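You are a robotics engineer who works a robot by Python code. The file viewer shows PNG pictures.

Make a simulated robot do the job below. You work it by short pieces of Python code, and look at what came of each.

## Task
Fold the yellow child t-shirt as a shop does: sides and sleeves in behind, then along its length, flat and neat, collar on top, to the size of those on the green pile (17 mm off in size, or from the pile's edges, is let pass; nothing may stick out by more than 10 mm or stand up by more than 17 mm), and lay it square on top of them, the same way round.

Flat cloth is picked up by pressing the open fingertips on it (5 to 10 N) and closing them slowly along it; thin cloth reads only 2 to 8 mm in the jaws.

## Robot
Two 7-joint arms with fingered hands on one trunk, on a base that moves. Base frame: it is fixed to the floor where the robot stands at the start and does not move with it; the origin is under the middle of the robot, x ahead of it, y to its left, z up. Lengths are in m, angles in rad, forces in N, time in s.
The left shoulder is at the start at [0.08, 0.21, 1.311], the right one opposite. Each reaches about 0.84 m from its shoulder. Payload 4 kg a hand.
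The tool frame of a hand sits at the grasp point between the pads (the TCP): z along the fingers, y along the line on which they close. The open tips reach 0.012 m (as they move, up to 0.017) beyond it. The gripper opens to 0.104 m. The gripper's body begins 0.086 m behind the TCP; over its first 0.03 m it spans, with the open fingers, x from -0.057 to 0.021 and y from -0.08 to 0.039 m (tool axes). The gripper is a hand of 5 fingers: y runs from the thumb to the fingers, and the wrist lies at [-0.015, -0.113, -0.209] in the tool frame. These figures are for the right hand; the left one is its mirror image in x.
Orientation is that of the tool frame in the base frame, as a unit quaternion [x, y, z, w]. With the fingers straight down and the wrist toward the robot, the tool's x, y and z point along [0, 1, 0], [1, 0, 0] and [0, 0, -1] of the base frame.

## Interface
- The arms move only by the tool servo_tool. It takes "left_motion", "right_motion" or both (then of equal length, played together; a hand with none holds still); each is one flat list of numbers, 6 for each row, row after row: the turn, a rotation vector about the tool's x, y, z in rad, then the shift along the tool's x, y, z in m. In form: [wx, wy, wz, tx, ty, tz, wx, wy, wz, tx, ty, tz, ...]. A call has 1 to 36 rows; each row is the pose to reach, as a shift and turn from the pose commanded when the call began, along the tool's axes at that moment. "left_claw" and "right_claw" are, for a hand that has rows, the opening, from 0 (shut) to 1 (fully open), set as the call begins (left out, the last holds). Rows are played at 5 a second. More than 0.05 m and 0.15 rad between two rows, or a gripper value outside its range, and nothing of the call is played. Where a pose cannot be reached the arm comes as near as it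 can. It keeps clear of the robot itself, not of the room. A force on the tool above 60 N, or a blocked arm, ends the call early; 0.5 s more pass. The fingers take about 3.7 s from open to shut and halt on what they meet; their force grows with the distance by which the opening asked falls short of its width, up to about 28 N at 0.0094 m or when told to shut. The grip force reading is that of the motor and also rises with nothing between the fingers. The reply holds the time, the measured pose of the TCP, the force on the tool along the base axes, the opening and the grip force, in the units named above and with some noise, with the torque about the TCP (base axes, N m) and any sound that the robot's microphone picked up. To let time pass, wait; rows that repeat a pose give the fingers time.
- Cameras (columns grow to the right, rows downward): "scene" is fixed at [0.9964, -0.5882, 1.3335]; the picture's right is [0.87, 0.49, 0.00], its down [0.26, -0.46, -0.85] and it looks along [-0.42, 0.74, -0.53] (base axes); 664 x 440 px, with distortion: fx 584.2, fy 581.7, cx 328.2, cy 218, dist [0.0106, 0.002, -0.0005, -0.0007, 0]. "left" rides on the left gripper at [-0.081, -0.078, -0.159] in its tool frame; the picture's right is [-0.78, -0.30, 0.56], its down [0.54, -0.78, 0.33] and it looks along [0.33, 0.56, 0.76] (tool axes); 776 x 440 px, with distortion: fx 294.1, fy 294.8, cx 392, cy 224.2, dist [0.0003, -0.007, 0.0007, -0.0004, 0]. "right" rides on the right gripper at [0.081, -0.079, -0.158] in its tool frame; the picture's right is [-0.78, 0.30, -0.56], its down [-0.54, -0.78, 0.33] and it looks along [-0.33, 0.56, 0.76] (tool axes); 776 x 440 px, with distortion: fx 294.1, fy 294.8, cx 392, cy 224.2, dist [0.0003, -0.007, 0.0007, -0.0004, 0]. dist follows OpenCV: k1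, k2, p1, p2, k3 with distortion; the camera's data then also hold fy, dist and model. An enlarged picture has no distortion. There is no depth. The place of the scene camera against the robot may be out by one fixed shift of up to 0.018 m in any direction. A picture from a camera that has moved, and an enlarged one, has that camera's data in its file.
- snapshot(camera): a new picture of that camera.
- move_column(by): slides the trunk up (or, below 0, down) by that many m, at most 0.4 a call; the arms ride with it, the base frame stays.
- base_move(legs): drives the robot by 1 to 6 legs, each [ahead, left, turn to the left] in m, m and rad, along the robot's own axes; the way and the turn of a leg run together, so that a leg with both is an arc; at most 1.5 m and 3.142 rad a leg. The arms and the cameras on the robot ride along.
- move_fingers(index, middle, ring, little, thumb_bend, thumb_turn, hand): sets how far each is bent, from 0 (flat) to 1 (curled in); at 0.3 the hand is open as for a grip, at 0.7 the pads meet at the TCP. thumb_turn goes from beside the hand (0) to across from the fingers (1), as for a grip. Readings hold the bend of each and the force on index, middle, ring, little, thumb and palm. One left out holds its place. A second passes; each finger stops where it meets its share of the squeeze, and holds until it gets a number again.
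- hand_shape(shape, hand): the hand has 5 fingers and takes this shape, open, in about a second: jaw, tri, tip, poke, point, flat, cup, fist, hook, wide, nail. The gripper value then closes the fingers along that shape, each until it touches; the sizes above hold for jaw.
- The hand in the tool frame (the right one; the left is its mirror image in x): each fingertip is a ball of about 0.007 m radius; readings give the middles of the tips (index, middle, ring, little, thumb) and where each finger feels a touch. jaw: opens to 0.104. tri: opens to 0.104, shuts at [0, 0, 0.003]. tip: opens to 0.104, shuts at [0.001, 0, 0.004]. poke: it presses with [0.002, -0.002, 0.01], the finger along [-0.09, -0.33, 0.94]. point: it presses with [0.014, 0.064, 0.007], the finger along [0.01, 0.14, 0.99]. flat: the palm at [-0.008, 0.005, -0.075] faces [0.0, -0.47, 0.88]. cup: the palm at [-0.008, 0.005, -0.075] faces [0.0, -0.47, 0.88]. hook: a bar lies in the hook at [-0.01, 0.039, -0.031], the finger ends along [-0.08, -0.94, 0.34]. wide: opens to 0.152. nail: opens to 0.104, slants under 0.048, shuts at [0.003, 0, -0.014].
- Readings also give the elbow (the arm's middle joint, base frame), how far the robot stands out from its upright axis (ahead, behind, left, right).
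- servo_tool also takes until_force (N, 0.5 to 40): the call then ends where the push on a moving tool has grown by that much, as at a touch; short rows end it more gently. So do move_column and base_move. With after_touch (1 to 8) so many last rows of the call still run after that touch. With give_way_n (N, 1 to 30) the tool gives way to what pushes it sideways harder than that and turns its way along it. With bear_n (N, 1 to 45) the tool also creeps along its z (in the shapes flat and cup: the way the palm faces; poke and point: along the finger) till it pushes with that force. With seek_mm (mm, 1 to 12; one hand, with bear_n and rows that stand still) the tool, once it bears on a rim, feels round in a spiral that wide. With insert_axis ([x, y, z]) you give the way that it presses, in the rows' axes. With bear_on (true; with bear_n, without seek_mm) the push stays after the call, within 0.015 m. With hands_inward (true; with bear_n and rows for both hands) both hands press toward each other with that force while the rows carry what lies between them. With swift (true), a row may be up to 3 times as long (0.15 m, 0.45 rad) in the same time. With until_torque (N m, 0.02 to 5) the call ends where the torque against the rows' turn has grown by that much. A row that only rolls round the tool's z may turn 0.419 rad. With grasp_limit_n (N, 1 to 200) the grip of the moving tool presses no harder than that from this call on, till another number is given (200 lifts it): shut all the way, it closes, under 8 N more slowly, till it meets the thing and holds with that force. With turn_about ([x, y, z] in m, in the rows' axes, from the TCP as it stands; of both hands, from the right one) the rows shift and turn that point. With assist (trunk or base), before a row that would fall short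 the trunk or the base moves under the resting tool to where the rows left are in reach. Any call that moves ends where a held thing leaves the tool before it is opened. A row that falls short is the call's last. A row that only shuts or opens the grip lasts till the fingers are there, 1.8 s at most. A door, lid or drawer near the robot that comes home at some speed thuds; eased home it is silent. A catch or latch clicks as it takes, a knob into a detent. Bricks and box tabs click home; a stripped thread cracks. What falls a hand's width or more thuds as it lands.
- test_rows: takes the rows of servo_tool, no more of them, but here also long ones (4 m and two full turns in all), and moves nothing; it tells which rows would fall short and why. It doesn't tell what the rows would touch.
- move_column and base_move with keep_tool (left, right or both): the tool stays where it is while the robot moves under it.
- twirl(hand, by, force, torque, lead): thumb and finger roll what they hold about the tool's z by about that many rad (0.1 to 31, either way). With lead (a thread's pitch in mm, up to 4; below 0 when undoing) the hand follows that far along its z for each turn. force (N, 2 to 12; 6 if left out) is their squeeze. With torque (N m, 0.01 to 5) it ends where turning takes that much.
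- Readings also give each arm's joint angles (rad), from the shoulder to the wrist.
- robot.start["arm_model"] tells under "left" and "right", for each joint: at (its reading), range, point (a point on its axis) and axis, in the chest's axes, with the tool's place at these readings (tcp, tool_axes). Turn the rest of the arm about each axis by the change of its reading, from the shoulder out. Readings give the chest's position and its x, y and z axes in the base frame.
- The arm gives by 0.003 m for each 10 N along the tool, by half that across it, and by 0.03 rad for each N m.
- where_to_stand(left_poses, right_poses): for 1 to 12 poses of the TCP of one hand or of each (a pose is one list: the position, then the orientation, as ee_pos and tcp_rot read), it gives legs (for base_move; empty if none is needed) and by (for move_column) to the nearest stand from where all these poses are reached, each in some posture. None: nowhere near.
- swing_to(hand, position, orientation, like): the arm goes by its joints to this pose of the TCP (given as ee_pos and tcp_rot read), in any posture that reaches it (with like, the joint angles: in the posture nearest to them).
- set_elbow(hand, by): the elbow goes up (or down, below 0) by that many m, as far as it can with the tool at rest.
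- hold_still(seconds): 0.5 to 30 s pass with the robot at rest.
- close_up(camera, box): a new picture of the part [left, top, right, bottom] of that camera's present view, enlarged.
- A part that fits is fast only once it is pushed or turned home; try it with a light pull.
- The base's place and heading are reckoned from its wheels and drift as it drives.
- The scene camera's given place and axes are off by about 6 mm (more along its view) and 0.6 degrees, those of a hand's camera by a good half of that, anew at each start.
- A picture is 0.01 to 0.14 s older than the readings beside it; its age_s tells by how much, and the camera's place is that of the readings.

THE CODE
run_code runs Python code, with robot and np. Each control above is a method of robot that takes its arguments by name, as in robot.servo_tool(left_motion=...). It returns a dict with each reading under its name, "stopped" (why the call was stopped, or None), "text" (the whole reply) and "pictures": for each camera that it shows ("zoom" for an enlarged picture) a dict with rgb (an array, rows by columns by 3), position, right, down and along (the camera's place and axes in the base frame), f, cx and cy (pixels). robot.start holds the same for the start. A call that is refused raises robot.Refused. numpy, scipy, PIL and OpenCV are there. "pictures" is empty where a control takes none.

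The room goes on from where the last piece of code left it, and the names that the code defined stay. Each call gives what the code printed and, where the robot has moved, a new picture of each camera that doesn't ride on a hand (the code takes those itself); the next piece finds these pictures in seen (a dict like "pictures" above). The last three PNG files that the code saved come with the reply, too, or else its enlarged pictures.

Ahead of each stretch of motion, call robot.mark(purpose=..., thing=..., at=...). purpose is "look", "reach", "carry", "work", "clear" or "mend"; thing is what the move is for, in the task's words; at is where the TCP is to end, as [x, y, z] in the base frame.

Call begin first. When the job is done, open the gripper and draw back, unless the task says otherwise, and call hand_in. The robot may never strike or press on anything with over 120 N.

Request:
begin()

```text
The code runs in /workdir/runs/start0.
time: 0.0
left_ee_pos: [0.5458, 0.1034, 1.0991]
left_tcp_rot: [0.706, 0.708, 0.001, -0.001]
left_force: [0.0, 0.0, 0.0]
left_torque: [0.0, 0.0, 0.0]
left_opening: 0.1037
left_grip_force: 0.0
left_shape: jaw
left_bend: [0.3, 0.3, 0.3, 0.3, 0.3, 0.97]
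left_finger forces: [0.0, 0.1, 0.0, 0.0, 0.0, 0.1]
left_fingertips: [[-0.0062, 0.0579, 0.0028], [0.0114, 0.0586, 0.0043], [0.0279, 0.0599, 0.0], [0.0431, 0.0569, -0.0196], [0.0004, -0.0592, 0.0017]]
left_joint angles: [-0.187, 0.707, -0.093, 1.719, -0.11, -1.796, 0.216]
left_elbow: [0.257, 0.179, 1.07]
right_ee_pos: [0.3535, -0.2414, 1.0677]
right_tcp_rot: [0.708, 0.707, 0.0, -0.001]
right_force: [0.0, 0.0, 0.0]
right_torque: [0.0, 0.0, 0.0]
right_opening: 0.1037
right_grip_force: 0.1
right_shape: jaw
right_bend: [0.3, 0.3, 0.3, 0.3, 0.3, 0.97]
right_finger forces: [0.0, 0.1, 0.0, 0.1, 0.0, 0.0]
right_fingertips: [[0.0052, 0.0577, 0.0032], [-0.0111, 0.0593, 0.0042], [-0.028, 0.059, 0.0002], [-0.0434, 0.0564, -0.0189], [-0.0001, -0.0584, 0.0026]]
right_joint angles: [1.48, 0.476, -1.328, 2.443, 0.483, -1.81, 0.283]
right_elbow: [0.073, -0.344, 1.042]
trunk travel left (down, up): [-0.686, 0.154]
robot x, y, heading: [0.0004, 0.0001, -0.002]
stands out: [0.62, 0.27, 0.28, 0.41]
chest position: [0.0027, -0.0008, 1.3112]
chest axes: [[1.0, 0.0, -0.0021], [0.0, 1.0, 0.0006], [0.0021, -0.0006, 1.0]]
at 0 s; pictures: scene
```

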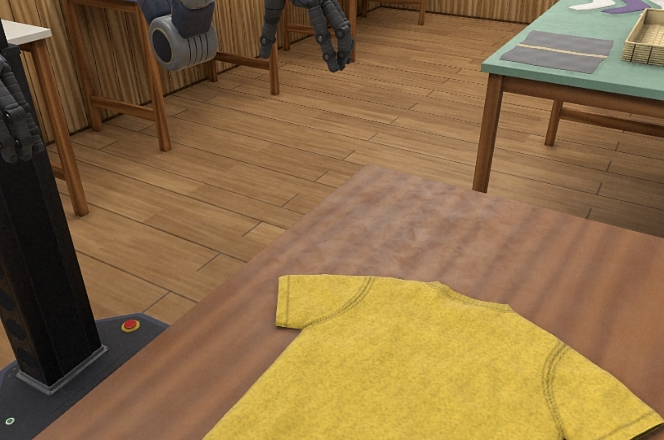

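```python
import numpy as np, cv2
from PIL import Image
print(robot.start.keys())
for k,v in robot.start.items():
    if k not in ('pictures','text'): print(k, v)
P={}
for c in ['left','right','scene']:
    r=robot.snapshot(camera=c)
    p=r['pictures'][c]; P[c]=p
    print(c,{k:(v if k!='rgb' else v.shape) for k,v in p.items()})
    Image.fromarray(p['rgb']).save(f'{c}0.png')
```

```text
dict_keys(['stopped', 'text', 'time', 'left_ee_pos', 'left_tcp_rot', 'left_force', 'left_torque', 'left_opening', 'left_grip_force', 'left_shape', 'left_bend', 'left_finger forces', 'left_fingertips', 'left_joint angles', 'left_elbow', 'right_ee_pos', 'right_tcp_rot', 'right_force', 'right_torque', 'right_opening', 'right_grip_force', 'right_shape', 'right_bend', 'right_finger forces', 'right_fingertips', 'right_joint angles', 'right_elbow', 'trunk travel left (down, up)', 'robot x, y, heading', 'stands out', 'chest position', 'chest axes', 'pictures', 'arm_model'])
stopped None
time 0.0
left_ee_pos [0.5458, 0.1034, 1.0991]
left_tcp_rot [0.706, 0.708, 0.001, -0.001]
left_force [0.0, 0.0, 0.0]
left_torque [0.0, 0.0, 0.0]
left_opening 0.1037
left_grip_force 0.0
left_shape jaw
left_bend [0.3, 0.3, 0.3, 0.3, 0.3, 0.97]
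left_finger forces [0.0, 0.1, 0.0, 0.0, 0.0, 0.1]
left_fingertips [[-0.0062, 0.0579, 0.0028], [0.0114, 0.0586, 0.0043], [0.0279, 0.0599, 0.0], [0.0431, 0.0569, -0.0196], [0.0004, -0.0592, 0.0017]]
left_joint angles [-0.187, 0.707, -0.093, 1.719, -0.11, -1.796, 0.216]
left_elbow [0.257, 0.179, 1.07]
right_ee_pos [0.3535, -0.2414, 1.0677]
right_tcp_rot [0.708, 0.707, 0.0, -0.001]
right_force [0.0, 0.0, 0.0]
right_torque [0.0, 0.0, 0.0]
right_opening 0.1037
right_grip_force 0.1
right_shape jaw
right_bend [0.3, 0.3, 0.3, 0.3, 0.3, 0.97]
right_finger forces [0.0, 0.1, 0.0, 0.1, 0.0, 0.0]
right_fingertips [[0.0052, 0.0577, 0.0032], [-0.0111, 0.0593, 0.0042], [-0.028, 0.059, 0.0002], [-0.0434, 0.0564, -0.0189], [-0.0001, -0.0584, 0.0026]]
right_joint angles [1.48, 0.476, -1.328, 2.443, 0.483, -1.81, 0.283]
right_elbow [0.073, -0.344, 1.042]
trunk travel left (down, up) [-0.686, 0.154]
robot x, y, heading [0.0004, 0.0001, -0.002]
stands out [0.62, 0.27, 0.28, 0.41]
chest position [0.0027, -0.0008, 1.3112]
chest axes [[1.0, 0.0, -0.0021], [0.0, 1.0, 0.0006], [0.0021, -0.0006, 1.0]]
arm_model {'left': {'at': [-0.18605, 0.70738, -0.09198, 1.71932, -0.10996, -1.79612, 0.21677], 'range': [[-1.8675, 1.8675], [-1.15192, 2.16421], [-2.56563, 2.56563], [0.03491, 2.56563], [-2.86234, 2.86234], [-2.00713, 2.00713], [-3.00197, 3.00197]], 'point': [[0.0771, 0.2109, 0.0701], [0.0773, 0.2108, 0.0001], [0.1349, 0.1999, -0.0681], [0.2548, 0.1792, -0.2404], [0.2998, 0.1622, -0.155], [0.4268, 0.1194, -0.0012], [0.4692, 0.1195, -0.0569]], 'axis': [[-0.0021, 0.0006, 1.0], [-0.185, -0.9827, 0.0002], [-0.6402, 0.1207, 0.7586], [-0.2527, -0.9657, -0.0596], [-0.6227, 0.2095, -0.7539], [-0.17, -0.9767, -0.131], [-0.6054, -0.0014, 0.7959]], 'slides': [False, False, False, False, False, False, False], 'tcp':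 [0.5413, 0.1047, -0.2099], 'tool_axes': [[-0.0013, 1.0, 0.0008], [1.0, 0.0013, 0.0045], [0.0045, 0.0008, -1.0]]}, 'right': {'at': [1.47986, 0.47578, -1.32837, 2.44416, 0.48311, -1.81078, 0.28274], 'range': [[-1.8675, 1.8675], [-1.15192, 2.16421], [-2.56563, 2.56563], [0.03491, 2.56563], [-2.86234, 2.86234], [-2.00713, 2.00713], [-3.00197, 3.00197]], 'point': [[0.0771, -0.2091, 0.0704], [0.0773, -0.2092, 0.0004], [0.0812, -0.2503, -0.0796], [0.0706, -0.3437, -0.2684], [0.1125, -0.31, -0.1864], [0.2349, -0.2549, -0.0328], [0.2772, -0.2549, -0.0886]], 'axis': [[0.0021, -0.0006, -1.0], [-0.9959, -0.0908, -0.002], [0.0435, -0.4567, -0.8886], [-0.1616, -0.8809, 0.4448], [0.5999, 0.2702, 0.753], [0.2209, -0.9606, 0.1687], [0.6044, -0.001, -0.7967]], 'slides': [False, False, False, False, False, False, False], 'tcp': [0.3491, -0.2401, -0.2417], 'tool_axes': [[0.0014, 1.0, -0.0002], [1.0, -0.0014, 0.0032], [0.0032, -0.0002, -1.0]]}}
left {'position': array([0.4668, 0.0219, 1.2579]), 'right': array([-0.2935, -0.7762, -0.5581]), 'down': array([-0.7787,  0.5328, -0.3314]), 'along': array([ 0.5545,  0.3373, -0.7608]), 'f': 294.1, 'cx': 392.0, 'cy': 224.2, 'fy': 294.8, 'dist': array([ 0.0003, -0.007 ,  0.0007, -0.0004,  0.    ]), 'model': 'radial', 'age_s': 0.099, 'rgb': (440, 776, 3)}
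right {'position': array([ 0.2755, -0.1619,  1.2265]), 'right': array([ 0.2972, -0.7762,  0.5561]), 'down': array([-0.7769, -0.5351, -0.3316]), 'along': array([ 0.555 , -0.3335, -0.7621]), 'f': 294.1, 'cx': 392.0, 'cy': 224.2, 'fy': 294.8, 'dist': array([ 0.0003, -0.007 ,  0.0007, -0.0004,  0.    ]), 'model': 'radial', 'age_s': 0.109, 'rgb': (440, 776, 3)}
scene {'position': array([ 0.9964, -0.5882,  1.3335]), 'right': array([0.8692, 0.4945, 0.    ]), 'down': array([ 0.2596, -0.4563, -0.8511]), 'along': array([-0.4208,  0.7398, -0.525 ]), 'f': 584.2, 'cx': 328.2, 'cy': 218.0, 'fy': 581.7, 'dist': array([ 0.0106,  0.002 , -0.0005, -0.0007,  0.    ]), 'model': 'radial', 'age_s': 0.101, 'rgb': (440, 664, 3)}
at 0 s; pictures: left0.png, right0.png, scene0.png
```

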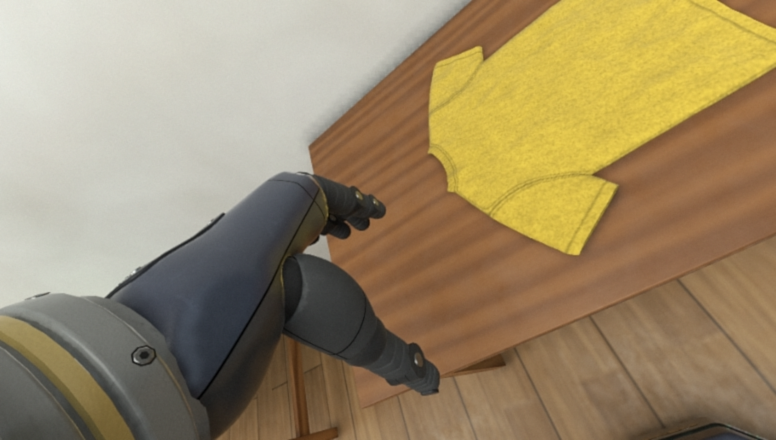

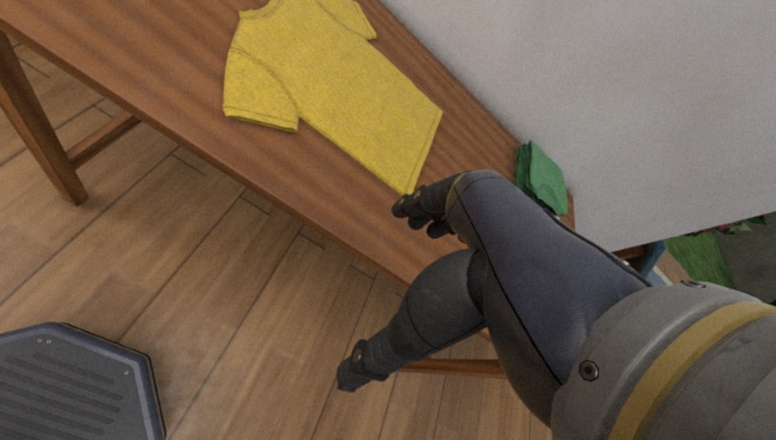

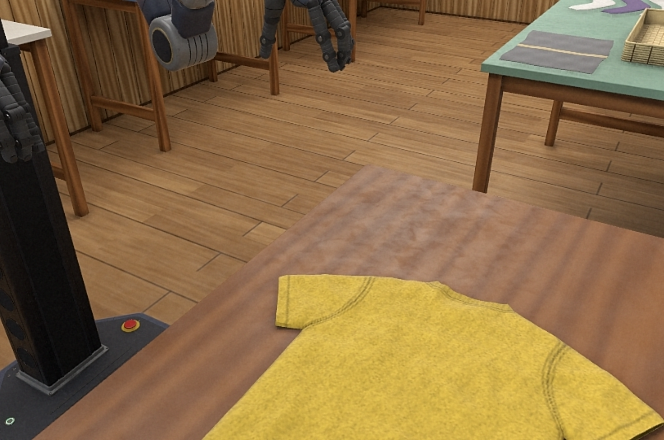

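```python
def zoom(cam,box,name=None):
    r=robot.close_up(camera=cam,box=box)
    p=r['pictures']['zoom']
    if name: Image.fromarray(p['rgb']).save(name)
    return p
Z={}
Z['pile']=zoom('right',[490,120,600,230],'z1.png')
Z['rshirt']=zoom('right',[200,0,470,210],'z2.png')
Z['lshirt']=zoom('left',[400,0,776,270],'z3.png')
for k,p in Z.items(): print(k,{k:(v if k!='rgb' else v.shape) for k,v in p.items()})
```

```text
pile {'position': array([ 0.2755, -0.1619,  1.2265]), 'right': array([ 0.2972, -0.7762,  0.5561]), 'down': array([-0.7769, -0.5351, -0.3316]), 'along': array([ 0.555 , -0.3335, -0.7621]), 'f': 1180.1, 'cx': -227.8, 'cy': 419.2, 'age_s': 0.109, 'rgb': (443, 776, 3)}
rshirt {'position': array([ 0.2755, -0.1619,  1.2265]), 'right': array([ 0.2972, -0.7762,  0.5561]), 'down': array([-0.7769, -0.5351, -0.3316]), 'along': array([ 0.555 , -0.3335, -0.7621]), 'f': 615.5, 'cx': 508.2, 'cy': 472.0, 'age_s': 0.109, 'rgb': (443, 776, 3)}
lshirt {'position': array([0.4668, 0.0219, 1.2579]), 'right': array([-0.2935, -0.7762, -0.5581]), 'down': array([-0.7787,  0.5328, -0.3314]), 'along': array([ 0.5545,  0.3373, -0.7608]), 'f': 462.7, 'cx': 126.9, 'cy': 369.5, 'age_s': 0.099, 'rgb': (443, 776, 3)}
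at 0 s; pictures: z1.png, z2.png, z3.png
```

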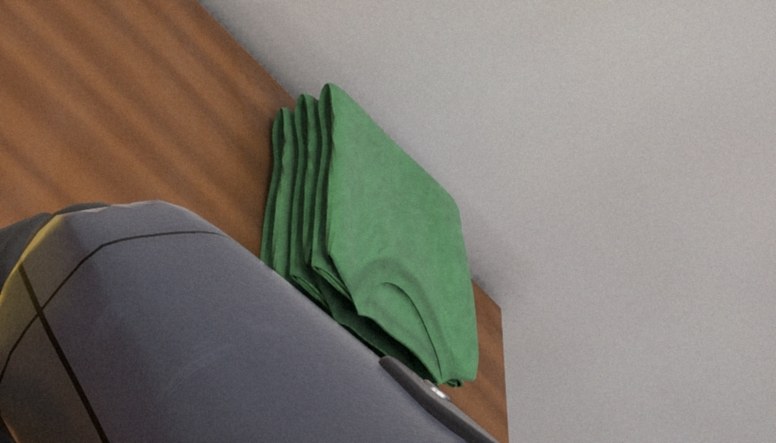

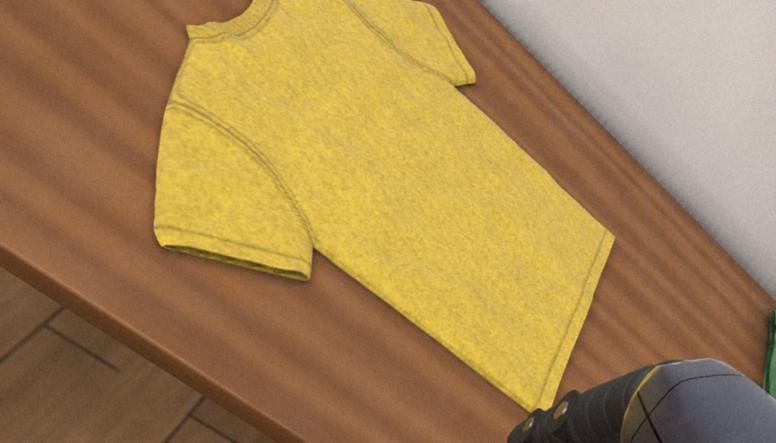

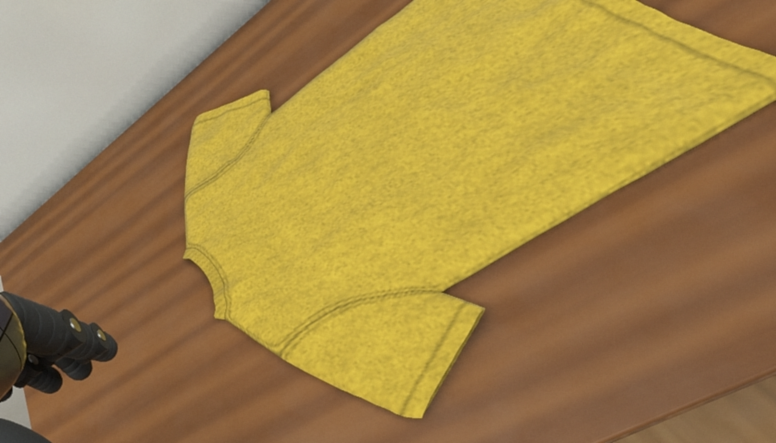

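```python
def Kof(p):
    return np.array([[p['f'],0,p['cx']],[0,p.get('fy',p['f']),p['cy']],[0,0,1.]]), np.array(p.get('dist',np.zeros(5)),float)
def Rof(p): return np.stack([p['right'],p['down'],p['along']],1)
def ray(p,uv):
    K,d=Kof(p)
    x=cv2.undistortPoints(np.array([[uv]],float),K,d)[0,0]
    v=Rof(p)@np.array([x[0],x[1],1.]); return np.array(p['position']),v/np.linalg.norm(v)
def onz(p,uv,z):
    o,v=ray(p,uv); return o+v*(z-o[2])/v[2]
def tri(obs):
    A=np.zeros((3,3));b=np.zeros(3);rs=[ray(p,uv) for p,uv in obs]
    for o,v in rs:
        M=np.eye(3)-np.outer(v,v);A+=M;b+=M@o
    X=np.linalg.solve(A,b)
    return X,[round(float(np.linalg.norm(np.cross(X-o,v))),4) for o,v in rs]
def proj(p,X):
    K,d=Kof(p); X=np.asarray(X,float).reshape(-1,3)
    c=(X-p['position'])@Rof(p)
    zz=np.maximum(c[:,2],1e-3); x=c[:,0]/zz;y=c[:,1]/zz;r2=x*x+y*y
    r2c=np.minimum(r2,4)
    k=1+d[0]*r2c+d[1]*r2c**2
    xd=x*k+2*d[2]*x*y+d[3]*(r2+2*x*x); yd=y*k+d[2]*(r2+2*y*y)+2*d[3]*x*y
    uv=np.stack([K[0,0]*xd+K[0,2],K[1,1]*yd+K[1,2]],1); uv[c[:,2]<0.01]=-1e4
    return uv
def top(p,z,xr=(0.3,1.15),yr=(-1.1,0.4),s=0.0015,grid=0.1):
    # up = +x, left = +y
    xs=np.arange(xr[1],xr[0],-s); ys=np.arange(yr[1],yr[0],-s)
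    Y,X=np.meshgrid(ys,xs); pts=np.stack([X,Y,np.full_like(X,z)],-1)
    uv=proj(p,pts).reshape(len(xs),len(ys),2).astype(np.float32)
    im=cv2.remap(np.ascontiguousarray(p['rgb']),uv[...,0],uv[...,1],cv2.INTER_CUBIC)
    if grid:
        ov=im.copy()
        for x in np.arange(np.ceil(xr[0]/grid)*grid,xr[1],grid):
            r=int(round((xr[1]-x)/s)); cv2.line(ov,(0,r),(im.shape[1],r),(0,255,255),1)
        for y in np.arange(np.ceil(yr[0]/grid)*grid,yr[1],grid):
            c=int(round((yr[1]-y)/s)); cv2.line(ov,(c,0),(c,im.shape[0]),(0,255,255),1)
        im=cv2.addWeighted(im,0.7,ov,0.3,0)
        for x in np.arange(np.ceil(xr[0]/grid)*grid,xr[1],grid):
            r=int(round((xr[1]-x)/s)); cv2.putText(im,f'{x:.2f}',(2,r-2),0,0.4,(255,255,255),1)
        for y in np.arange(np.ceil(yr[0]/grid)*grid,yr[1],grid):
            c=int(round((yr[1]-y)/s)); cv2.putText(im,f'{y:.2f}',(c+2,12),0,0.4,(255,255,255),1)
    return im
def save(im,n): Image.fromarray(im).save(n)
np.set_printoptions(precision=4,suppress=True)
L,R_,S=Z['lshirt'],Z['rshirt'],P['scene']
pts={'nsl_top':[(L,(421,418)),(R_,(160,246)),(S,(279,276))],
'nsl_bot':[(L,(486,308)),(R_,(310,279)),(S,(276,326))],
'narm':[(L,(443,291)),(R_,(314,247)),(S,(302,329))],
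'ncol':[(L,(216,318)),(R_,(187,26)),(S,(438,282))],
'fsl_bot':[(L,(268,90)),(R_,(476,83))],
'farm':[(L,(271,112)),(R_,(456,86))],
'fcol':[(L,(183,258)),(S,(508,304))]}
for k,o in pts.items(): print(k,tri(o),tri(o[:2])[0])
```

```text
nsl_top (array([ 0.5829, -0.0192,  0.7947]), [0.0011, 0.0061, 0.0058]) [ 0.5861 -0.0207  0.7834]
nsl_bot (array([ 0.6407, -0.1136,  0.7955]), [0.0009, 0.0055, 0.0057]) [ 0.6441 -0.1168  0.7861]
narm (array([ 0.6743, -0.1   ,  0.7943]), [0.0009, 0.0058, 0.0052]) [ 0.6806 -0.1031  0.7818]
ncol (array([0.796 , 0.0916, 0.7907]), [0.0026, 0.0061, 0.0043]) [0.8086 0.0949 0.7748]
fsl_bot (array([ 1.097 , -0.1266,  0.7641]), [0.0013, 0.0013]) [ 1.097  -0.1266  0.7641]
farm (array([ 1.0548, -0.1099,  0.7658]), [0.0, 0.0]) [ 1.0548 -0.1099  0.7658]
fcol (array([0.9017, 0.0924, 0.7967]), [0.0004, 0.0004]) [0.9017 0.0924 0.7967]
at 0 s; pictures: none, as the robot has not moved
```

```python
for c in ['left','right','scene']:
    save(top(P[c],0.78,xr=(0.35,1.35),yr=(-1.3,0.45),s=0.0018),f't_{c}.png')
```

```text
at 0 s; pictures: t_left.png, t_right.png, t_scene.png
```

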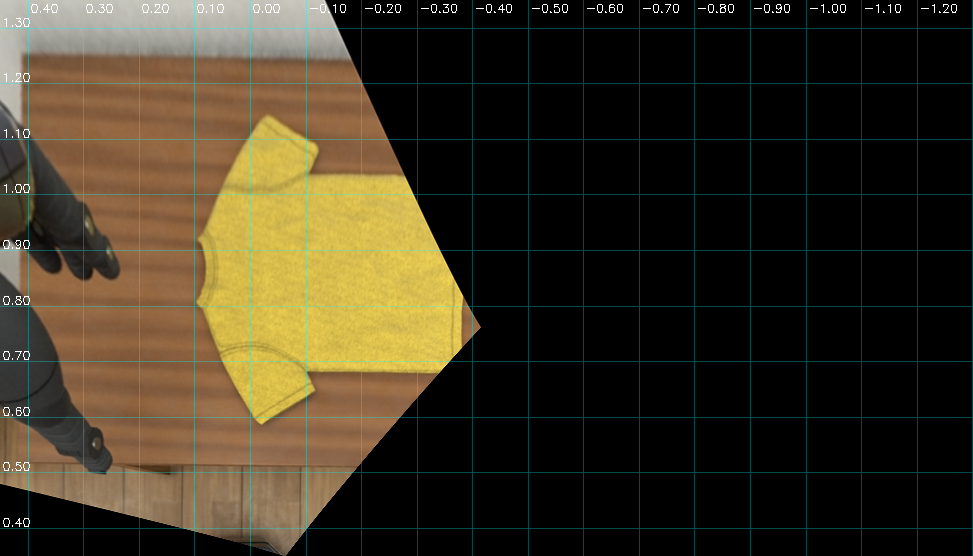

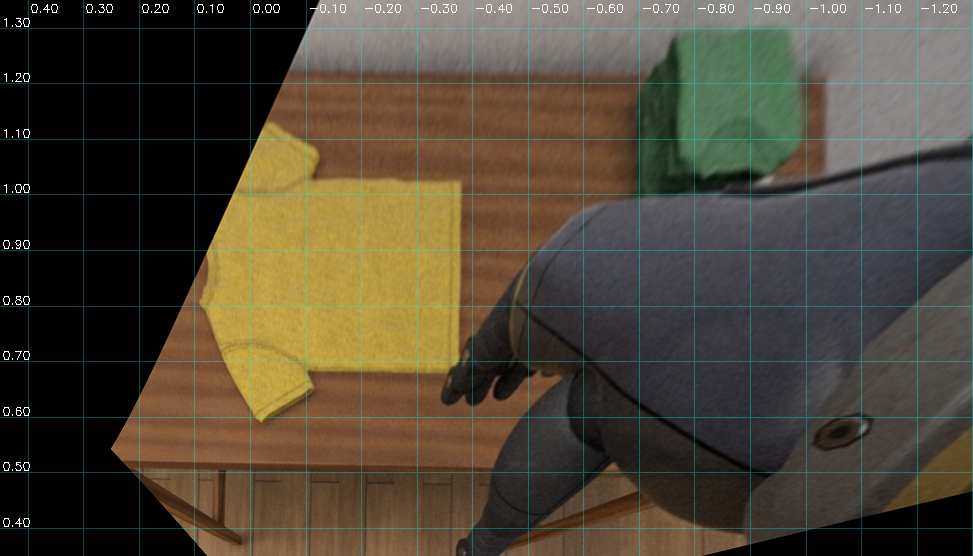

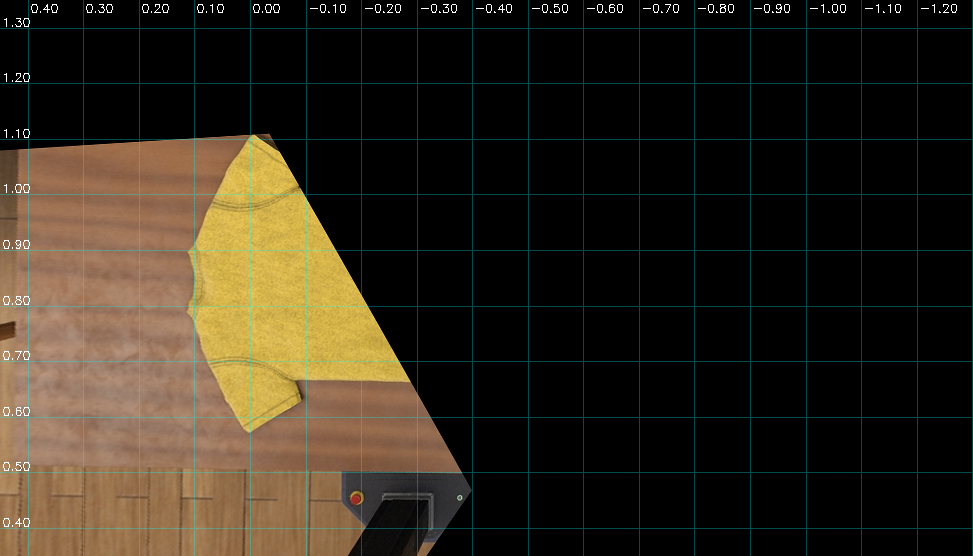

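```python
Z['pile2']=zoom('right',[505,135,580,222],'z1.png')
Z['sc']=zoom('scene',[380,250,580,340],'z2.png')
Z['hand']=zoom('scene',[130,0,400,110],'z3.png')
p=Z['pile']
for z in [0.82,0.83,0.84,0.85]:
    c=[onz(p,uv,z) for uv in [(329,84),(458,205),(477,377),(328,250)]]
    print(z,np.array(c)[:,:2].tolist().__repr__()[:0],np.round(np.array(c)[:,:2],3).tolist())
print('bottom',[onz(p,uv,0.78) for uv in [(276,115),(260,258),(501,307)]])
print('leg foot',onz(P['right'],(80,203),0))
for z in [0.15,0.2,0.25,0.3]:
    print(z,[np.round(onz(P['right'],uv,z)[:2],3) for uv in [(52,325),(148,357)]],[np.round(onz(P['scene'],uv,z)[:2],3) for uv in [(18,375),(50,393),(107,350),(130,328),(170,323),(140,314)]])
```

```text
0.82  [[1.194, -0.711], [1.208, -0.9], [1.015, -0.918], [1.0, -0.721]]
0.83  [[1.171, -0.697], [1.185, -0.882], [0.996, -0.9], [0.982, -0.707]]
0.84  [[1.148, -0.684], [1.162, -0.863], [0.978, -0.881], [0.964, -0.693]]
0.85  [[1.126, -0.67], [1.139, -0.845], [0.96, -0.862], [0.946, -0.68]]
bottom [array([ 1.1723, -0.6976,  0.78  ]), array([ 0.9944, -0.6949,  0.78  ]), array([ 1.2125, -1.0407,  0.78  ])]
leg foot [0.5464 0.3311 0.    ]
0.15 [array([0.232, 0.113]), array([ 0.242, -0.106])] [array([-0.276, -0.03 ]), array([-0.149, -0.029]), array([-0.142,  0.153]), array([-0.153,  0.251]), array([-0.066,  0.326]), array([-0.173,  0.311])]
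0.2 [array([0.234, 0.101]), array([ 0.243, -0.109])] [array([-0.222, -0.053]), array([-0.101, -0.053]), array([-0.094,  0.122]), array([-0.105,  0.216]), array([-0.021,  0.287]), array([-0.124,  0.273])]
0.25 [array([0.236, 0.088]), array([ 0.245, -0.111])] [array([-0.168, -0.077]), array([-0.052, -0.076]), array([-0.046,  0.091]), array([-0.056,  0.18 ]), array([0.024, 0.248]), array([-0.074,  0.235])]
0.3 [array([0.238, 0.075]), array([ 0.246, -0.114])] [array([-0.114, -0.1  ]), array([-0.004, -0.1  ]), array([0.003, 0.059]), array([-0.007,  0.145]), array([0.069, 0.21 ]), array([-0.025,  0.197])]
at 0 s; pictures: z1.png, z2.png, z3.png
```

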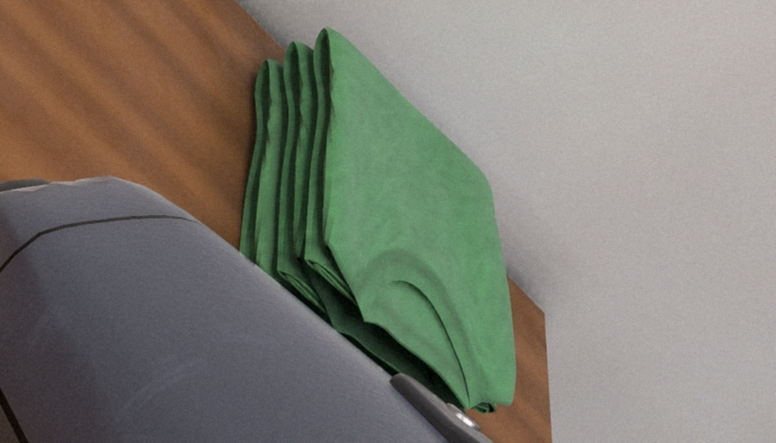

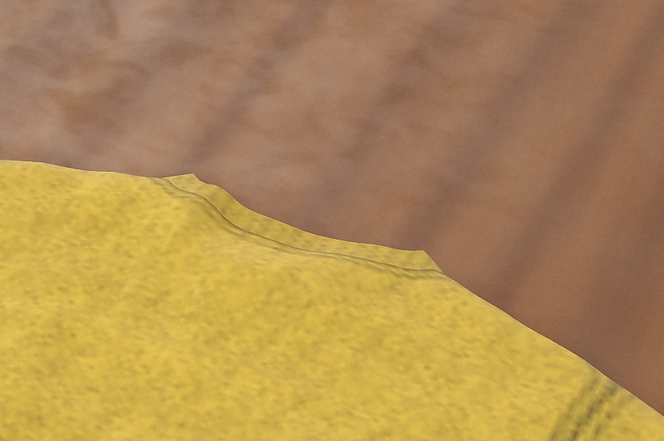

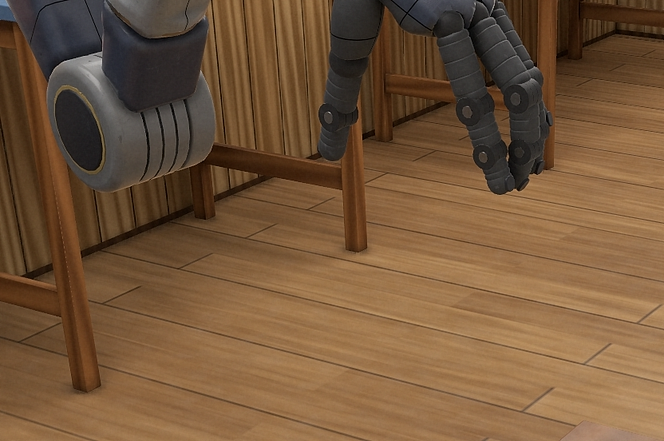

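```python
from scipy.spatial.transform import Rotation as Rot, Slerp
from scipy.optimize import least_squares
AM=robot.start['arm_model']
def fk(h,q):
    m=AM[h]; R=np.eye(3); t=np.zeros(3); pts=[]
    for i in range(7):
        a=np.array(m['axis'][i]);a/=np.linalg.norm(a);p=np.array(m['point'][i])
        pts.append(R@p+t)
        Ri=Rot.from_rotvec(a*(q[i]-m['at'][i])).as_matrix()
        t=R@(p-Ri@p)+t; R=R@Ri
    return R@np.array(m['tcp'])+t, R@np.array(m['tool_axes']).T, np.array(pts)
R0=np.array([[0,1,0],[1,0,0],[0,0,-1.]]).T
def Rz(d): return Rot.from_euler('z',d,degrees=True).as_matrix()
def Ry(d): return Rot.from_euler('y',d,degrees=True).as_matrix()
def Rx(d): return Rot.from_euler('x',d,degrees=True).as_matrix()
def ik(h,pos,R,base,q0=None,w=0.02):
    # base=(x,y,heading deg,chest z)
    B=Rz(base[2]); pc=B.T@(np.array(pos)-np.array([base[0]+0.0027,base[1],base[3]])); Rc=B.T@R
    m=AM[h]; lo,hi=np.array(m['range']).T
    if q0 is None: q0=np.array(m['at'])
    q0=np.clip(q0,lo+0.011,hi-0.011); mid=(lo+hi)/2; half=(hi-lo)/2
    def f(q):
        p,Rr,_=fk(h,q)
        return np.r_[(p-pc)*10,Rot.from_matrix(Rr@Rc.T).as_rotvec()*2,w*((q-mid)/half)**3,0.003*(q-q0)]
    s=least_squares(f,q0,bounds=(lo+0.01,hi-0.01))
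    p,Rr,pts=fk(h,s.x)
    el=B@pts[3]+np.array([base[0],base[1],base[3]])
    return s.x,np.linalg.norm(p-pc),np.linalg.norm(Rot.from_matrix(Rr@Rc.T).as_rotvec()),el
def chk(h,poses,base,q=None):
    for pos,R in poses:
        q,e,er,el=ik(h,pos,R,base,q)
        print(h,np.round(pos,3),'err %.3f %.3f'%(e,er),'q',np.round(q,2),'elbow',np.round(el,2))
# Ry(+) : fingers point toward -x (body leans away from robot)
for base in [(0.2,-0.2,0,1.31),(0.25,-0.2,0,1.25),(0.3,-0.2,0,1.31)]:
    print(base)
    chk('left',[((0.62,-0.05,0.79),Ry(-25)@Rz(-60)@R0),((0.76,-0.05,0.92),Ry(0)@Rz(-60)@R0),((0.90,-0.05,0.80),Ry(40)@Rz(-60)@R0)],base)
    chk('right',[((0.69,-0.35,0.79),Ry(-25)@Rz(90)@R0),((0.76,-0.35,0.85),Rz(90)@R0),((0.83,-0.35,0.80),Ry(40)@Rz(90)@R0)],base)
print('far')
for base in [(0.42,-0.2,0,1.2),(0.48,-0.2,0,1.2)]:
    print(base)
    chk('left',[((1.10,-0.05,0.79),Rz(-60)@R0),((1.10,-0.05,0.79),Rz(-90)@R0),((0.95,-0.05,0.92),Ry(-20)@Rz(-60)@R0),((0.80,-0.05,0.80),Ry(-40)@Rz(-60)@R0)],base)
    chk('right',[((1.02,-0.35,0.79),Rz(90)@R0),((0.95,-0.35,0.85),Ry(-20)@Rz(90)@R0),((0.88,-0.35,0.80),Ry(-40)@Rz(90)@R0)],base)
```

```text
(0.2, -0.2, 0, 1.31)
left [ 0.62 -0.05  0.79] err 0.000 0.000 q [-0.3  -0.22  0.38  1.5   1.02 -0.81 -1.78] elbow [0.2  0.03 1.02]
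left [ 0.76 -0.05  0.92] err 0.000 0.000 q [ 0.59  0.72 -0.87  1.19  1.02 -1.26 -0.88] elbow [0.43 0.13 1.08]
left [ 0.9  -0.05  0.8 ] err 0.084 0.462 q [ 0.07  1.11 -0.73  0.04  1.26 -1.06 -1.06] elbow [0.54 0.04 1.16]
right [ 0.69 -0.35  0.79] err 0.000 0.000 q [ 0.96  0.34 -1.14  1.22  1.05 -1.02 -1.91] elbow [ 0.32 -0.5   1.03]
right [ 0.76 -0.35  0.85] err 0.000 0.000 q [ 0.41  0.92 -1.03  0.63  1.45 -1.29 -1.62] elbow [ 0.48 -0.52  1.12]
right [ 0.83 -0.35  0.8 ] err 0.078 0.459 q [ 0.1   1.08 -0.64  0.04  1.24 -1.35 -1.54] elbow [ 0.53 -0.45  1.16]
(0.25, -0.2, 0, 1.25)
left [ 0.62 -0.05  0.79] err 0.000 0.000 q [-0.26 -0.43  0.33  1.83  0.96 -0.85 -1.62] elbow [0.19 0.04 0.98]
left [ 0.76 -0.05  0.92] err 0.000 0.000 q [ 0.85  0.83 -1.18  1.52  1.16 -1.29 -0.64] elbow [0.46 0.18 1.04]
left [ 0.9  -0.05  0.8 ] err 0.051 0.301 q [ 0.08  1.18 -0.77  0.04  1.28 -1.28 -1.02] elbow [0.6  0.05 1.12]
right [ 0.69 -0.35  0.79] err 0.000 0.000 q [ 1.37  0.68 -1.87  1.59  1.23 -0.82 -1.54] elbow [ 0.35 -0.6   1.02]
right [ 0.76 -0.35  0.85] err 0.000 0.000 q [ 0.72  0.96 -1.36  1.12  1.57 -1.28 -1.33] elbow [ 0.5  -0.58  1.08]
right [ 0.83 -0.35  0.8 ] err 0.048 0.287 q [ 0.11  1.14 -0.76  0.04  1.36 -1.57 -1.49] elbow [ 0.59 -0.45  1.11]
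(0.3, -0.2, 0, 1.31)
left [ 0.62 -0.05  0.79] err 0.000 0.000 q [-0.19 -0.55  0.24  1.69  1.19 -0.7  -1.94] elbow [0.21 0.04 1.06]
left [ 0.76 -0.05  0.92] err 0.000 0.000 q [ 0.92  0.43 -1.04  1.62  0.87 -1.4  -0.85] elbow [0.43 0.11 1.03]
left [ 0.9  -0.05  0.8 ] err 0.043 0.249 q [ 0.08  1.07 -0.67  0.04  1.19 -1.24 -1.08] elbow [0.63 0.04 1.15]
right [ 0.69 -0.35  0.79] err 0.000 0.000 q [ 1.4   0.81 -2.23  1.53  1.4  -0.46 -1.61] elbow [ 0.4  -0.64  1.11]
right [ 0.76 -0.35  0.85] err 0.000 0.000 q [ 0.87  0.79 -1.46  1.21  1.45 -1.21 -1.38] elbow [ 0.5  -0.58  1.1 ]
right [ 0.83 -0.35  0.8 ] err 0.041 0.246 q [ 0.11  1.02 -0.77  0.04  1.35 -1.51 -1.55] elbow [ 0.62 -0.45  1.14]
far
(0.42, -0.2, 0, 1.2)
left [ 1.1  -0.05  0.79] err 0.000 0.001 q [ 0.07  1.12  0.14  0.2   0.53 -1.12 -1.37] elbow [0.76 0.03 1.05]
left [ 1.1  -0.05  0.79] err 0.022 0.123 q [ 0.08  1.22 -0.08  0.04  0.74 -1.26 -1.84] elbow [0.77 0.03 1.08]
left [ 0.95 -0.05  0.92] err 0.000 0.000 q [ 0.87  0.63 -1.01  1.75  0.93 -1.24 -0.8 ] elbow [0.59 0.15 0.95]
left [ 0.8  -0.05  0.8 ] err 0.000 0.000 q [ 0.09 -0.51  0.13  1.96  1.16 -0.85 -1.99] elbow [ 0.34 -0.01  0.95]
right [ 1.02 -0.35  0.79] err 0.000 0.000 q [ 0.3   1.06 -0.92  0.47  1.45 -1.37 -1.63] elbow [ 0.74 -0.5   1.04]
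right [ 0.95 -0.35  0.85] err 0.000 0.000 q [ 0.88  0.85 -1.29  1.45  1.32 -1.17 -1.35] elbow [ 0.62 -0.59  1.  ]
right [ 0.88 -0.35  0.8 ] err 0.000 0.000 q [ 0.68 -0.04 -0.46  1.77  0.8  -1.31 -2.08] elbow [ 0.47 -0.4   0.9 ]
(0.48, -0.2, 0, 1.2)
left [ 1.1  -0.05  0.79] err 0.000 0.000 q [ 0.31  0.83 -0.55  0.8   0.95 -1.21 -1.09] elbow [0.75 0.08 0.99]
left [ 1.1  -0.05  0.79] err 0.000 0.001 q [ 0.16  1.14 -0.63  0.21  1.24 -1.38 -1.75] elbow [0.82 0.06 1.06]
left [ 0.95 -0.05  0.92] err 0.000 0.000 q [ 1.05  0.43 -1.07  1.97  0.85 -1.37 -0.84] elbow [0.6  0.12 0.92]
left [ 0.8  -0.05  0.8 ] err 0.000 0.000 q [ 0.23 -0.73  0.12  2.04  1.3  -0.9  -2.22] elbow [ 0.35 -0.04  0.99]
right [ 1.02 -0.35  0.79] err 0.000 0.000 q [ 0.58  0.94 -1.19  0.93  1.5  -1.33 -1.43] elbow [ 0.75 -0.56  1.02]
right [ 0.95 -0.35  0.85] err 0.000 0.000 q [ 1.11  0.79 -1.45  1.69  1.26 -1.18 -1.28] elbow [ 0.63 -0.61  0.99]
right [ 0.88 -0.35  0.8 ] err 0.000 0.000 q [ 1.42  1.12 -2.31  1.93  0.83 -0.23 -0.97] elbow [ 0.58 -0.68  1.08]
at 0 s; pictures: none, as the robot has not moved
```

```python
for base in [(0.28,-0.2,0,1.21),(0.32,-0.2,0,1.21),(0.32,-0.17,0,1.21),(0.36,-0.2,0,1.21)]:
    print(base)
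    chk('left',[((0.62,-0.05,0.95),Rz(-60)@R0),((0.62,-0.05,0.79),Rz(-60)@R0),((0.76,-0.05,0.92),Ry(15)@Rz(-60)@R0),((0.90,-0.05,0.80),Ry(35)@Rz(-60)@R0)],base)
    chk('right',[((0.69,-0.35,0.79),Rz(85)@R0),((0.76,-0.35,0.85),Ry(15)@Rz(85)@R0),((0.83,-0.35,0.80),Ry(35)@Rz(85)@R0)],base)
print(robot.where_to_stand(left_poses=[[0.62,-0.05,0.79]+list(Rot.from_matrix(Rz(-60)@R0).as_quat()),[0.9,-0.05,0.80]+list(Rot.from_matrix(Ry(35)@Rz(-60)@R0).as_quat())],
 right_poses=[[0.69,-0.35,0.79]+list(Rot.from_matrix(Rz(85)@R0).as_quat()),[0.83,-0.35,0.80]+list(Rot.from_matrix(Ry(35)@Rz(85)@R0).as_quat())])['text'])
```

```text
(0.28, -0.2, 0, 1.21)
left [ 0.62 -0.05  0.95] err 0.000 0.000 q [ 1.38  1.12 -1.61  2.24  1.33 -1.19 -0.24] elbow [0.39 0.28 1.08]
left [ 0.62 -0.05  0.79] err 0.000 0.000 q [ 1.37  1.1  -2.21  1.94  1.07 -0.61 -0.33] elbow [0.39 0.28 1.09]
left [ 0.76 -0.05  0.92] err 0.000 0.000 q [ 0.85  1.21 -1.45  1.46  1.62 -1.28 -0.45] elbow [0.53 0.23 1.1 ]
left [ 0.9  -0.05  0.8 ] err 0.026 0.154 q [ 0.09  1.23 -0.84  0.04  1.36 -1.39 -1.04] elbow [0.63 0.05 1.1 ]
right [ 0.69 -0.35  0.79] err 0.000 0.000 q [ 1.14  0.72 -1.56  1.55  1.31 -1.28 -1.16] elbow [ 0.42 -0.6   0.98]
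right [ 0.76 -0.35  0.85] err 0.000 0.000 q [ 0.7   1.08 -1.41  1.11  1.73 -1.42 -1.09] elbow [ 0.55 -0.59  1.07]
right [ 0.83 -0.35  0.8 ] err 0.019 0.111 q [ 0.11  1.18 -0.81  0.04  1.41 -1.65 -1.43] elbow [ 0.63 -0.45  1.08]
(0.32, -0.2, 0, 1.21)
left [ 0.62 -0.05  0.95] err 0.000 0.000 q [-1.6  -0.73  1.59  2.37  1.17 -1.55 -0.36] elbow [0.38 0.21 0.99]
left [ 0.62 -0.05  0.79] err 0.000 0.000 q [-0.85 -0.5   0.75  2.04  0.83 -1.24 -0.92] elbow [0.28 0.12 0.95]
left [ 0.76 -0.05  0.92] err 0.000 0.000 q [ 0.94  1.09 -1.39  1.63  1.5  -1.37 -0.38] elbow [0.54 0.24 1.07]
left [ 0.9  -0.05  0.8 ] err 0.010 0.061 q [ 0.09  1.2  -0.81  0.04  1.33 -1.47 -1.04] elbow [0.67 0.05 1.09]
right [ 0.69 -0.35  0.79] err 0.000 0.000 q [ 1.3   0.79 -1.78  1.7   1.34 -1.18 -1.11] elbow [ 0.44 -0.62  1.  ]
right [ 0.76 -0.35  0.85] err 0.000 0.000 q [ 0.84  1.05 -1.5   1.31  1.72 -1.38 -1.01] elbow [ 0.56 -0.62  1.06]
right [ 0.83 -0.35  0.8 ] err 0.003 0.020 q [ 0.12  1.15 -0.84  0.04  1.43 -1.72 -1.44] elbow [ 0.66 -0.46  1.07]
(0.32, -0.17, 0, 1.21)
left [ 0.62 -0.05  0.95] err 0.000 0.000 q [ 1.35  1.21 -1.74  2.39  1.21 -1.08 -0.01] elbow [0.44 0.32 1.11]
left [ 0.62 -0.05  0.79] err 0.000 0.000 q [ 1.33  1.13 -2.35  2.06  0.73 -0.56  0.05] elbow [0.45 0.31 1.09]
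left [ 0.76 -0.05  0.92] err 0.000 0.000 q [ 0.88  1.19 -1.5   1.64  1.56 -1.24 -0.29] elbow [0.56 0.27 1.1 ]
left [ 0.9  -0.05  0.8 ] err 0.010 0.057 q [ 0.04  1.2  -0.82  0.04  1.35 -1.45 -1.  ] elbow [0.67 0.07 1.09]
right [ 0.69 -0.35  0.79] err 0.000 0.000 q [ 1.36  0.84 -1.79  1.67  1.41 -1.19 -1.19] elbow [ 0.43 -0.6   1.01]
right [ 0.76 -0.35  0.85] err 0.000 0.000 q [ 0.89  1.08 -1.52  1.28  1.75 -1.41 -1.08] elbow [ 0.55 -0.6   1.07]
right [ 0.83 -0.35  0.8 ] err 0.005 0.029 q [ 0.17  1.15 -0.87  0.04  1.43 -1.74 -1.48] elbow [ 0.66 -0.44  1.08]
(0.36, -0.2, 0, 1.21)
left [ 0.62 -0.05  0.95] err 0.000 0.000 q [-1.34 -0.67  1.42  2.5   1.15 -1.6  -0.41] elbow [0.38 0.19 0.98]
left [ 0.62 -0.05  0.79] err 0.000 0.000 q [-0.59 -0.61  0.53  2.13  0.82 -1.21 -0.99] elbow [0.28 0.11 0.97]
left [ 0.76 -0.05  0.92] err 0.000 0.000 q [ 1.06  1.08 -1.47  1.79  1.49 -1.35 -0.31] elbow [0.55 0.25 1.07]
left [ 0.9  -0.05  0.8 ] err 0.000 0.000 q [ 0.23  1.12 -1.09  0.32  1.55 -1.51 -0.92] elbow [0.69 0.09 1.07]
right [ 0.69 -0.35  0.79] err 0.000 0.000 q [ 1.38  0.95 -2.01  1.82  1.41 -0.98 -1.05] elbow [ 0.47 -0.66  1.04]
right [ 0.76 -0.35  0.85] err 0.000 0.000 q [ 0.97  1.04 -1.6   1.49  1.7  -1.34 -0.95] elbow [ 0.57 -0.63  1.06]
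right [ 0.83 -0.35  0.8 ] err 0.000 0.000 q [ 0.38  1.05 -1.31  0.51  1.81 -1.66 -1.23] elbow [ 0.67 -0.52  1.06]
legs: [[0.525, -0.075, 0.0]]
by: -0.1
at 0 s; pictures: scene
```

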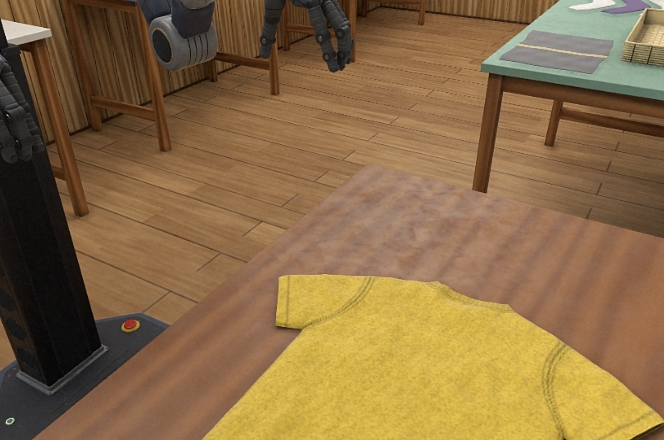

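```python
ST={}
def upd(r,show=True):
    for k,v in r.items():
        if k not in('pictures','text'): ST[k]=v
    if show:
        print('t',r.get('time'),'stopped:',r.get('stopped'))
        for h in('left','right'):
            if h+'_ee_pos' in r: print(' ',h,r[h+'_ee_pos'],'F',r[h+'_force'],'open',r[h+'_opening'],'grip',r[h+'_grip_force'],'elbow',r.get(h+'_elbow'),'ff',r.get(h+'_finger forces'))
    return r
def snap(c):
    r=robot.snapshot(camera=c); upd(r,False); return r['pictures'][c]
robot.mark(purpose='reach',thing='yellow child t-shirt',at=[0.733,-0.441,1.068])
r=upd(robot.base_move(legs=[[0.38,-0.2,0.0]]))
print(r['text'])
P1={c:snap(c) for c in('left','right')}
save(P1['left']['rgb'],'a.png');save(P1['right']['rgb'],'b.png')
```

```text
t 3.2 stopped: None
  left [0.9302, -0.0945, 1.0983] F [-3.0, 0.0, 1.9] open 0.1037 grip 0.1 elbow [0.641, -0.018, 1.07] ff [0.1, 0.0, 0.0, 0.0, 0.0, 0.1]
  right [0.7372, -0.4388, 1.0672] F [0.9, 0.8, -0.1] open 0.1037 grip 0.0 elbow [0.456, -0.541, 1.043] ff [0.0, 0.0, 0.0, 0.0, 0.0, 0.0]
time: 3.2
left_ee_pos: [0.9302, -0.0945, 1.0983]
left_tcp_rot: [0.707, 0.707, 0.001, -0.002]
left_force: [-3.0, 0.0, 1.9]
left_torque: [0.04, -0.36, 0.1]
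left_opening: 0.1037
left_grip_force: 0.1
left_shape: jaw
left_bend: [0.3, 0.3, 0.3, 0.3, 0.3, 0.97]
left_finger forces: [0.1, 0.0, 0.0, 0.0, 0.0, 0.1]
left_fingertips: [[-0.0062, 0.0579, 0.0028], [0.0114, 0.0586, 0.0043], [0.0279, 0.0599, 0.0], [0.0431, 0.0569, -0.0196], [0.0004, -0.0592, 0.0017]]
left_joint angles: [-0.187, 0.709, -0.093, 1.717, -0.11, -1.796, 0.216]
left_elbow: [0.641, -0.018, 1.07]
right_ee_pos: [0.7372, -0.4388, 1.0672]
right_tcp_rot: [0.708, 0.706, -0.001, -0.002]
right_force: [0.9, 0.8, -0.1]
right_torque: [-0.04, 0.28, 0.05]
right_opening: 0.1037
right_grip_force: 0.0
right_shape: jaw
right_bend: [0.3, 0.3, 0.3, 0.3, 0.3, 0.97]
right_finger forces: [0.0, 0.0, 0.0, 0.0, 0.0, 0.0]
right_fingertips: [[0.0052, 0.0577, 0.0032], [-0.0111, 0.0593, 0.0042], [-0.028, 0.059, 0.0002], [-0.0434, 0.0564, -0.0189], [-0.0001, -0.0584, 0.0026]]
right_joint angles: [1.478, 0.476, -1.326, 2.443, 0.485, -1.812, 0.284]
right_elbow: [0.456, -0.541, 1.043]
trunk travel left (down, up): [-0.686, 0.154]
robot x, y, heading: [0.3806, -0.1927, -0.001]
stands out: [0.62, 0.27, 0.28, 0.41]
chest position: [0.387, -0.1977, 1.3112]
chest axes: [[1.0, -0.0019, -0.0029], [0.0019, 1.0, 0.001], [0.0029, -0.001, 1.0]]
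at 3 s; pictures: scene, a.png, b.png
```

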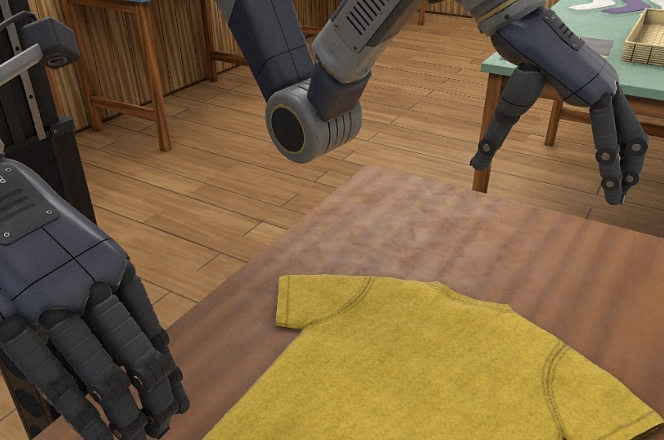

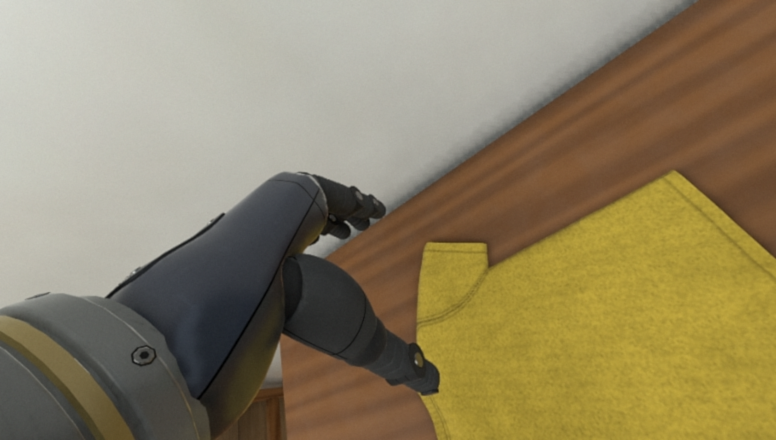

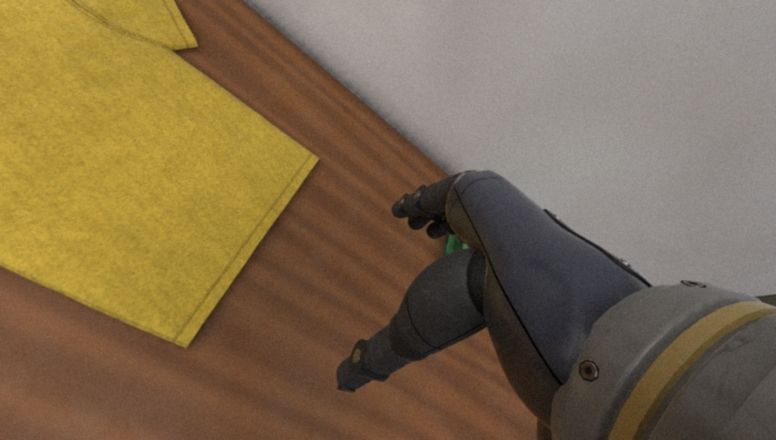

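```python
def pose(h):
    return np.array(ST[h+'_ee_pos']),Rot.from_quat(ST[h+'_tcp_rot']).as_matrix()
CAM={}
for h in('left','right'):
    p,R=pose(h); c=P1[h]
    CAM[h]=(R.T@(c['position']-p),R.T@Rof(c))
def vcam(h,p,R):
    c=dict(P1[h]); c['position']=np.array(p)+R@CAM[h][0]; M=R@CAM[h][1]
    c['right'],c['down'],c['along']=M.T; return c
pilec=np.array([[1.165,-0.69,0.833],[1.178,-0.877,0.833],[0.99,-0.895,0.833],[0.977,-0.703,0.833]])
for pp,yaw in [((0.85,-0.1,1.1),-50),((0.85,-0.1,1.1),-65),((0.8,-0.1,1.08),-65),((0.75,-0.08,1.05),-65)]:
    print(pp,yaw,np.round(proj(vcam('left',pp,Rz(yaw)@R0),pilec)).tolist())
l1,r1=P1['left'],P1['right']
print('far hem',tri([(l1,(674,171)),(r1,(319,159)),(R_,(615,236))]))
print('far sl bot',tri([(l1,(486,243)),(r1,(198,47)),(R_,(476,83)),(L,(268,90))]))
print('far armpit',tri([(l1,(488,267)),(r1,(174,50)),(R_,(456,86)),(L,(271,112))]))
print('far sl top',tri([(l1,(427,242)),(L,(195,117))]))
print('near hem',onz(r1,(186,347),0.78))
save(top(l1,0.78,xr=(0.5,1.25),yr=(-0.6,0.2),s=0.001),'a.png');save(top(r1,0.78,xr=(0.5,1.25),yr=(-0.6,0.2),s=0.001),'b.png')
```

```text
(0.85, -0.1, 1.1) -50 [[418.0, 35.0], [432.0, -21.0], [507.0, -62.0], [497.0, 2.0]]
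(0.85, -0.1, 1.1) -65 [[364.0, 82.0], [366.0, 35.0], [424.0, -6.0], [427.0, 44.0]]
(0.8, -0.1, 1.08) -65 [[344.0, 84.0], [349.0, 38.0], [403.0, -2.0], [404.0, 47.0]]
(0.75, -0.08, 1.05) -65 [[324.0, 78.0], [330.0, 33.0], [382.0, -7.0], [380.0, 41.0]]
far hem (array([ 1.0045, -0.3711,  0.7904]), [0.0033, 0.0016, 0.0035])
far sl bot (array([ 1.0509, -0.1211,  0.7918]), [0.005, 0.0045, 0.0073, 0.0085])
far armpit (array([ 1.0153, -0.1057,  0.7913]), [0.0061, 0.0036, 0.0071, 0.007])
far sl top (array([ 1.1038, -0.0262,  0.8056]), [0.0024, 0.0024])
near hem [ 0.6664 -0.363   0.78  ]
at 3 s; pictures: a.png, b.png
```

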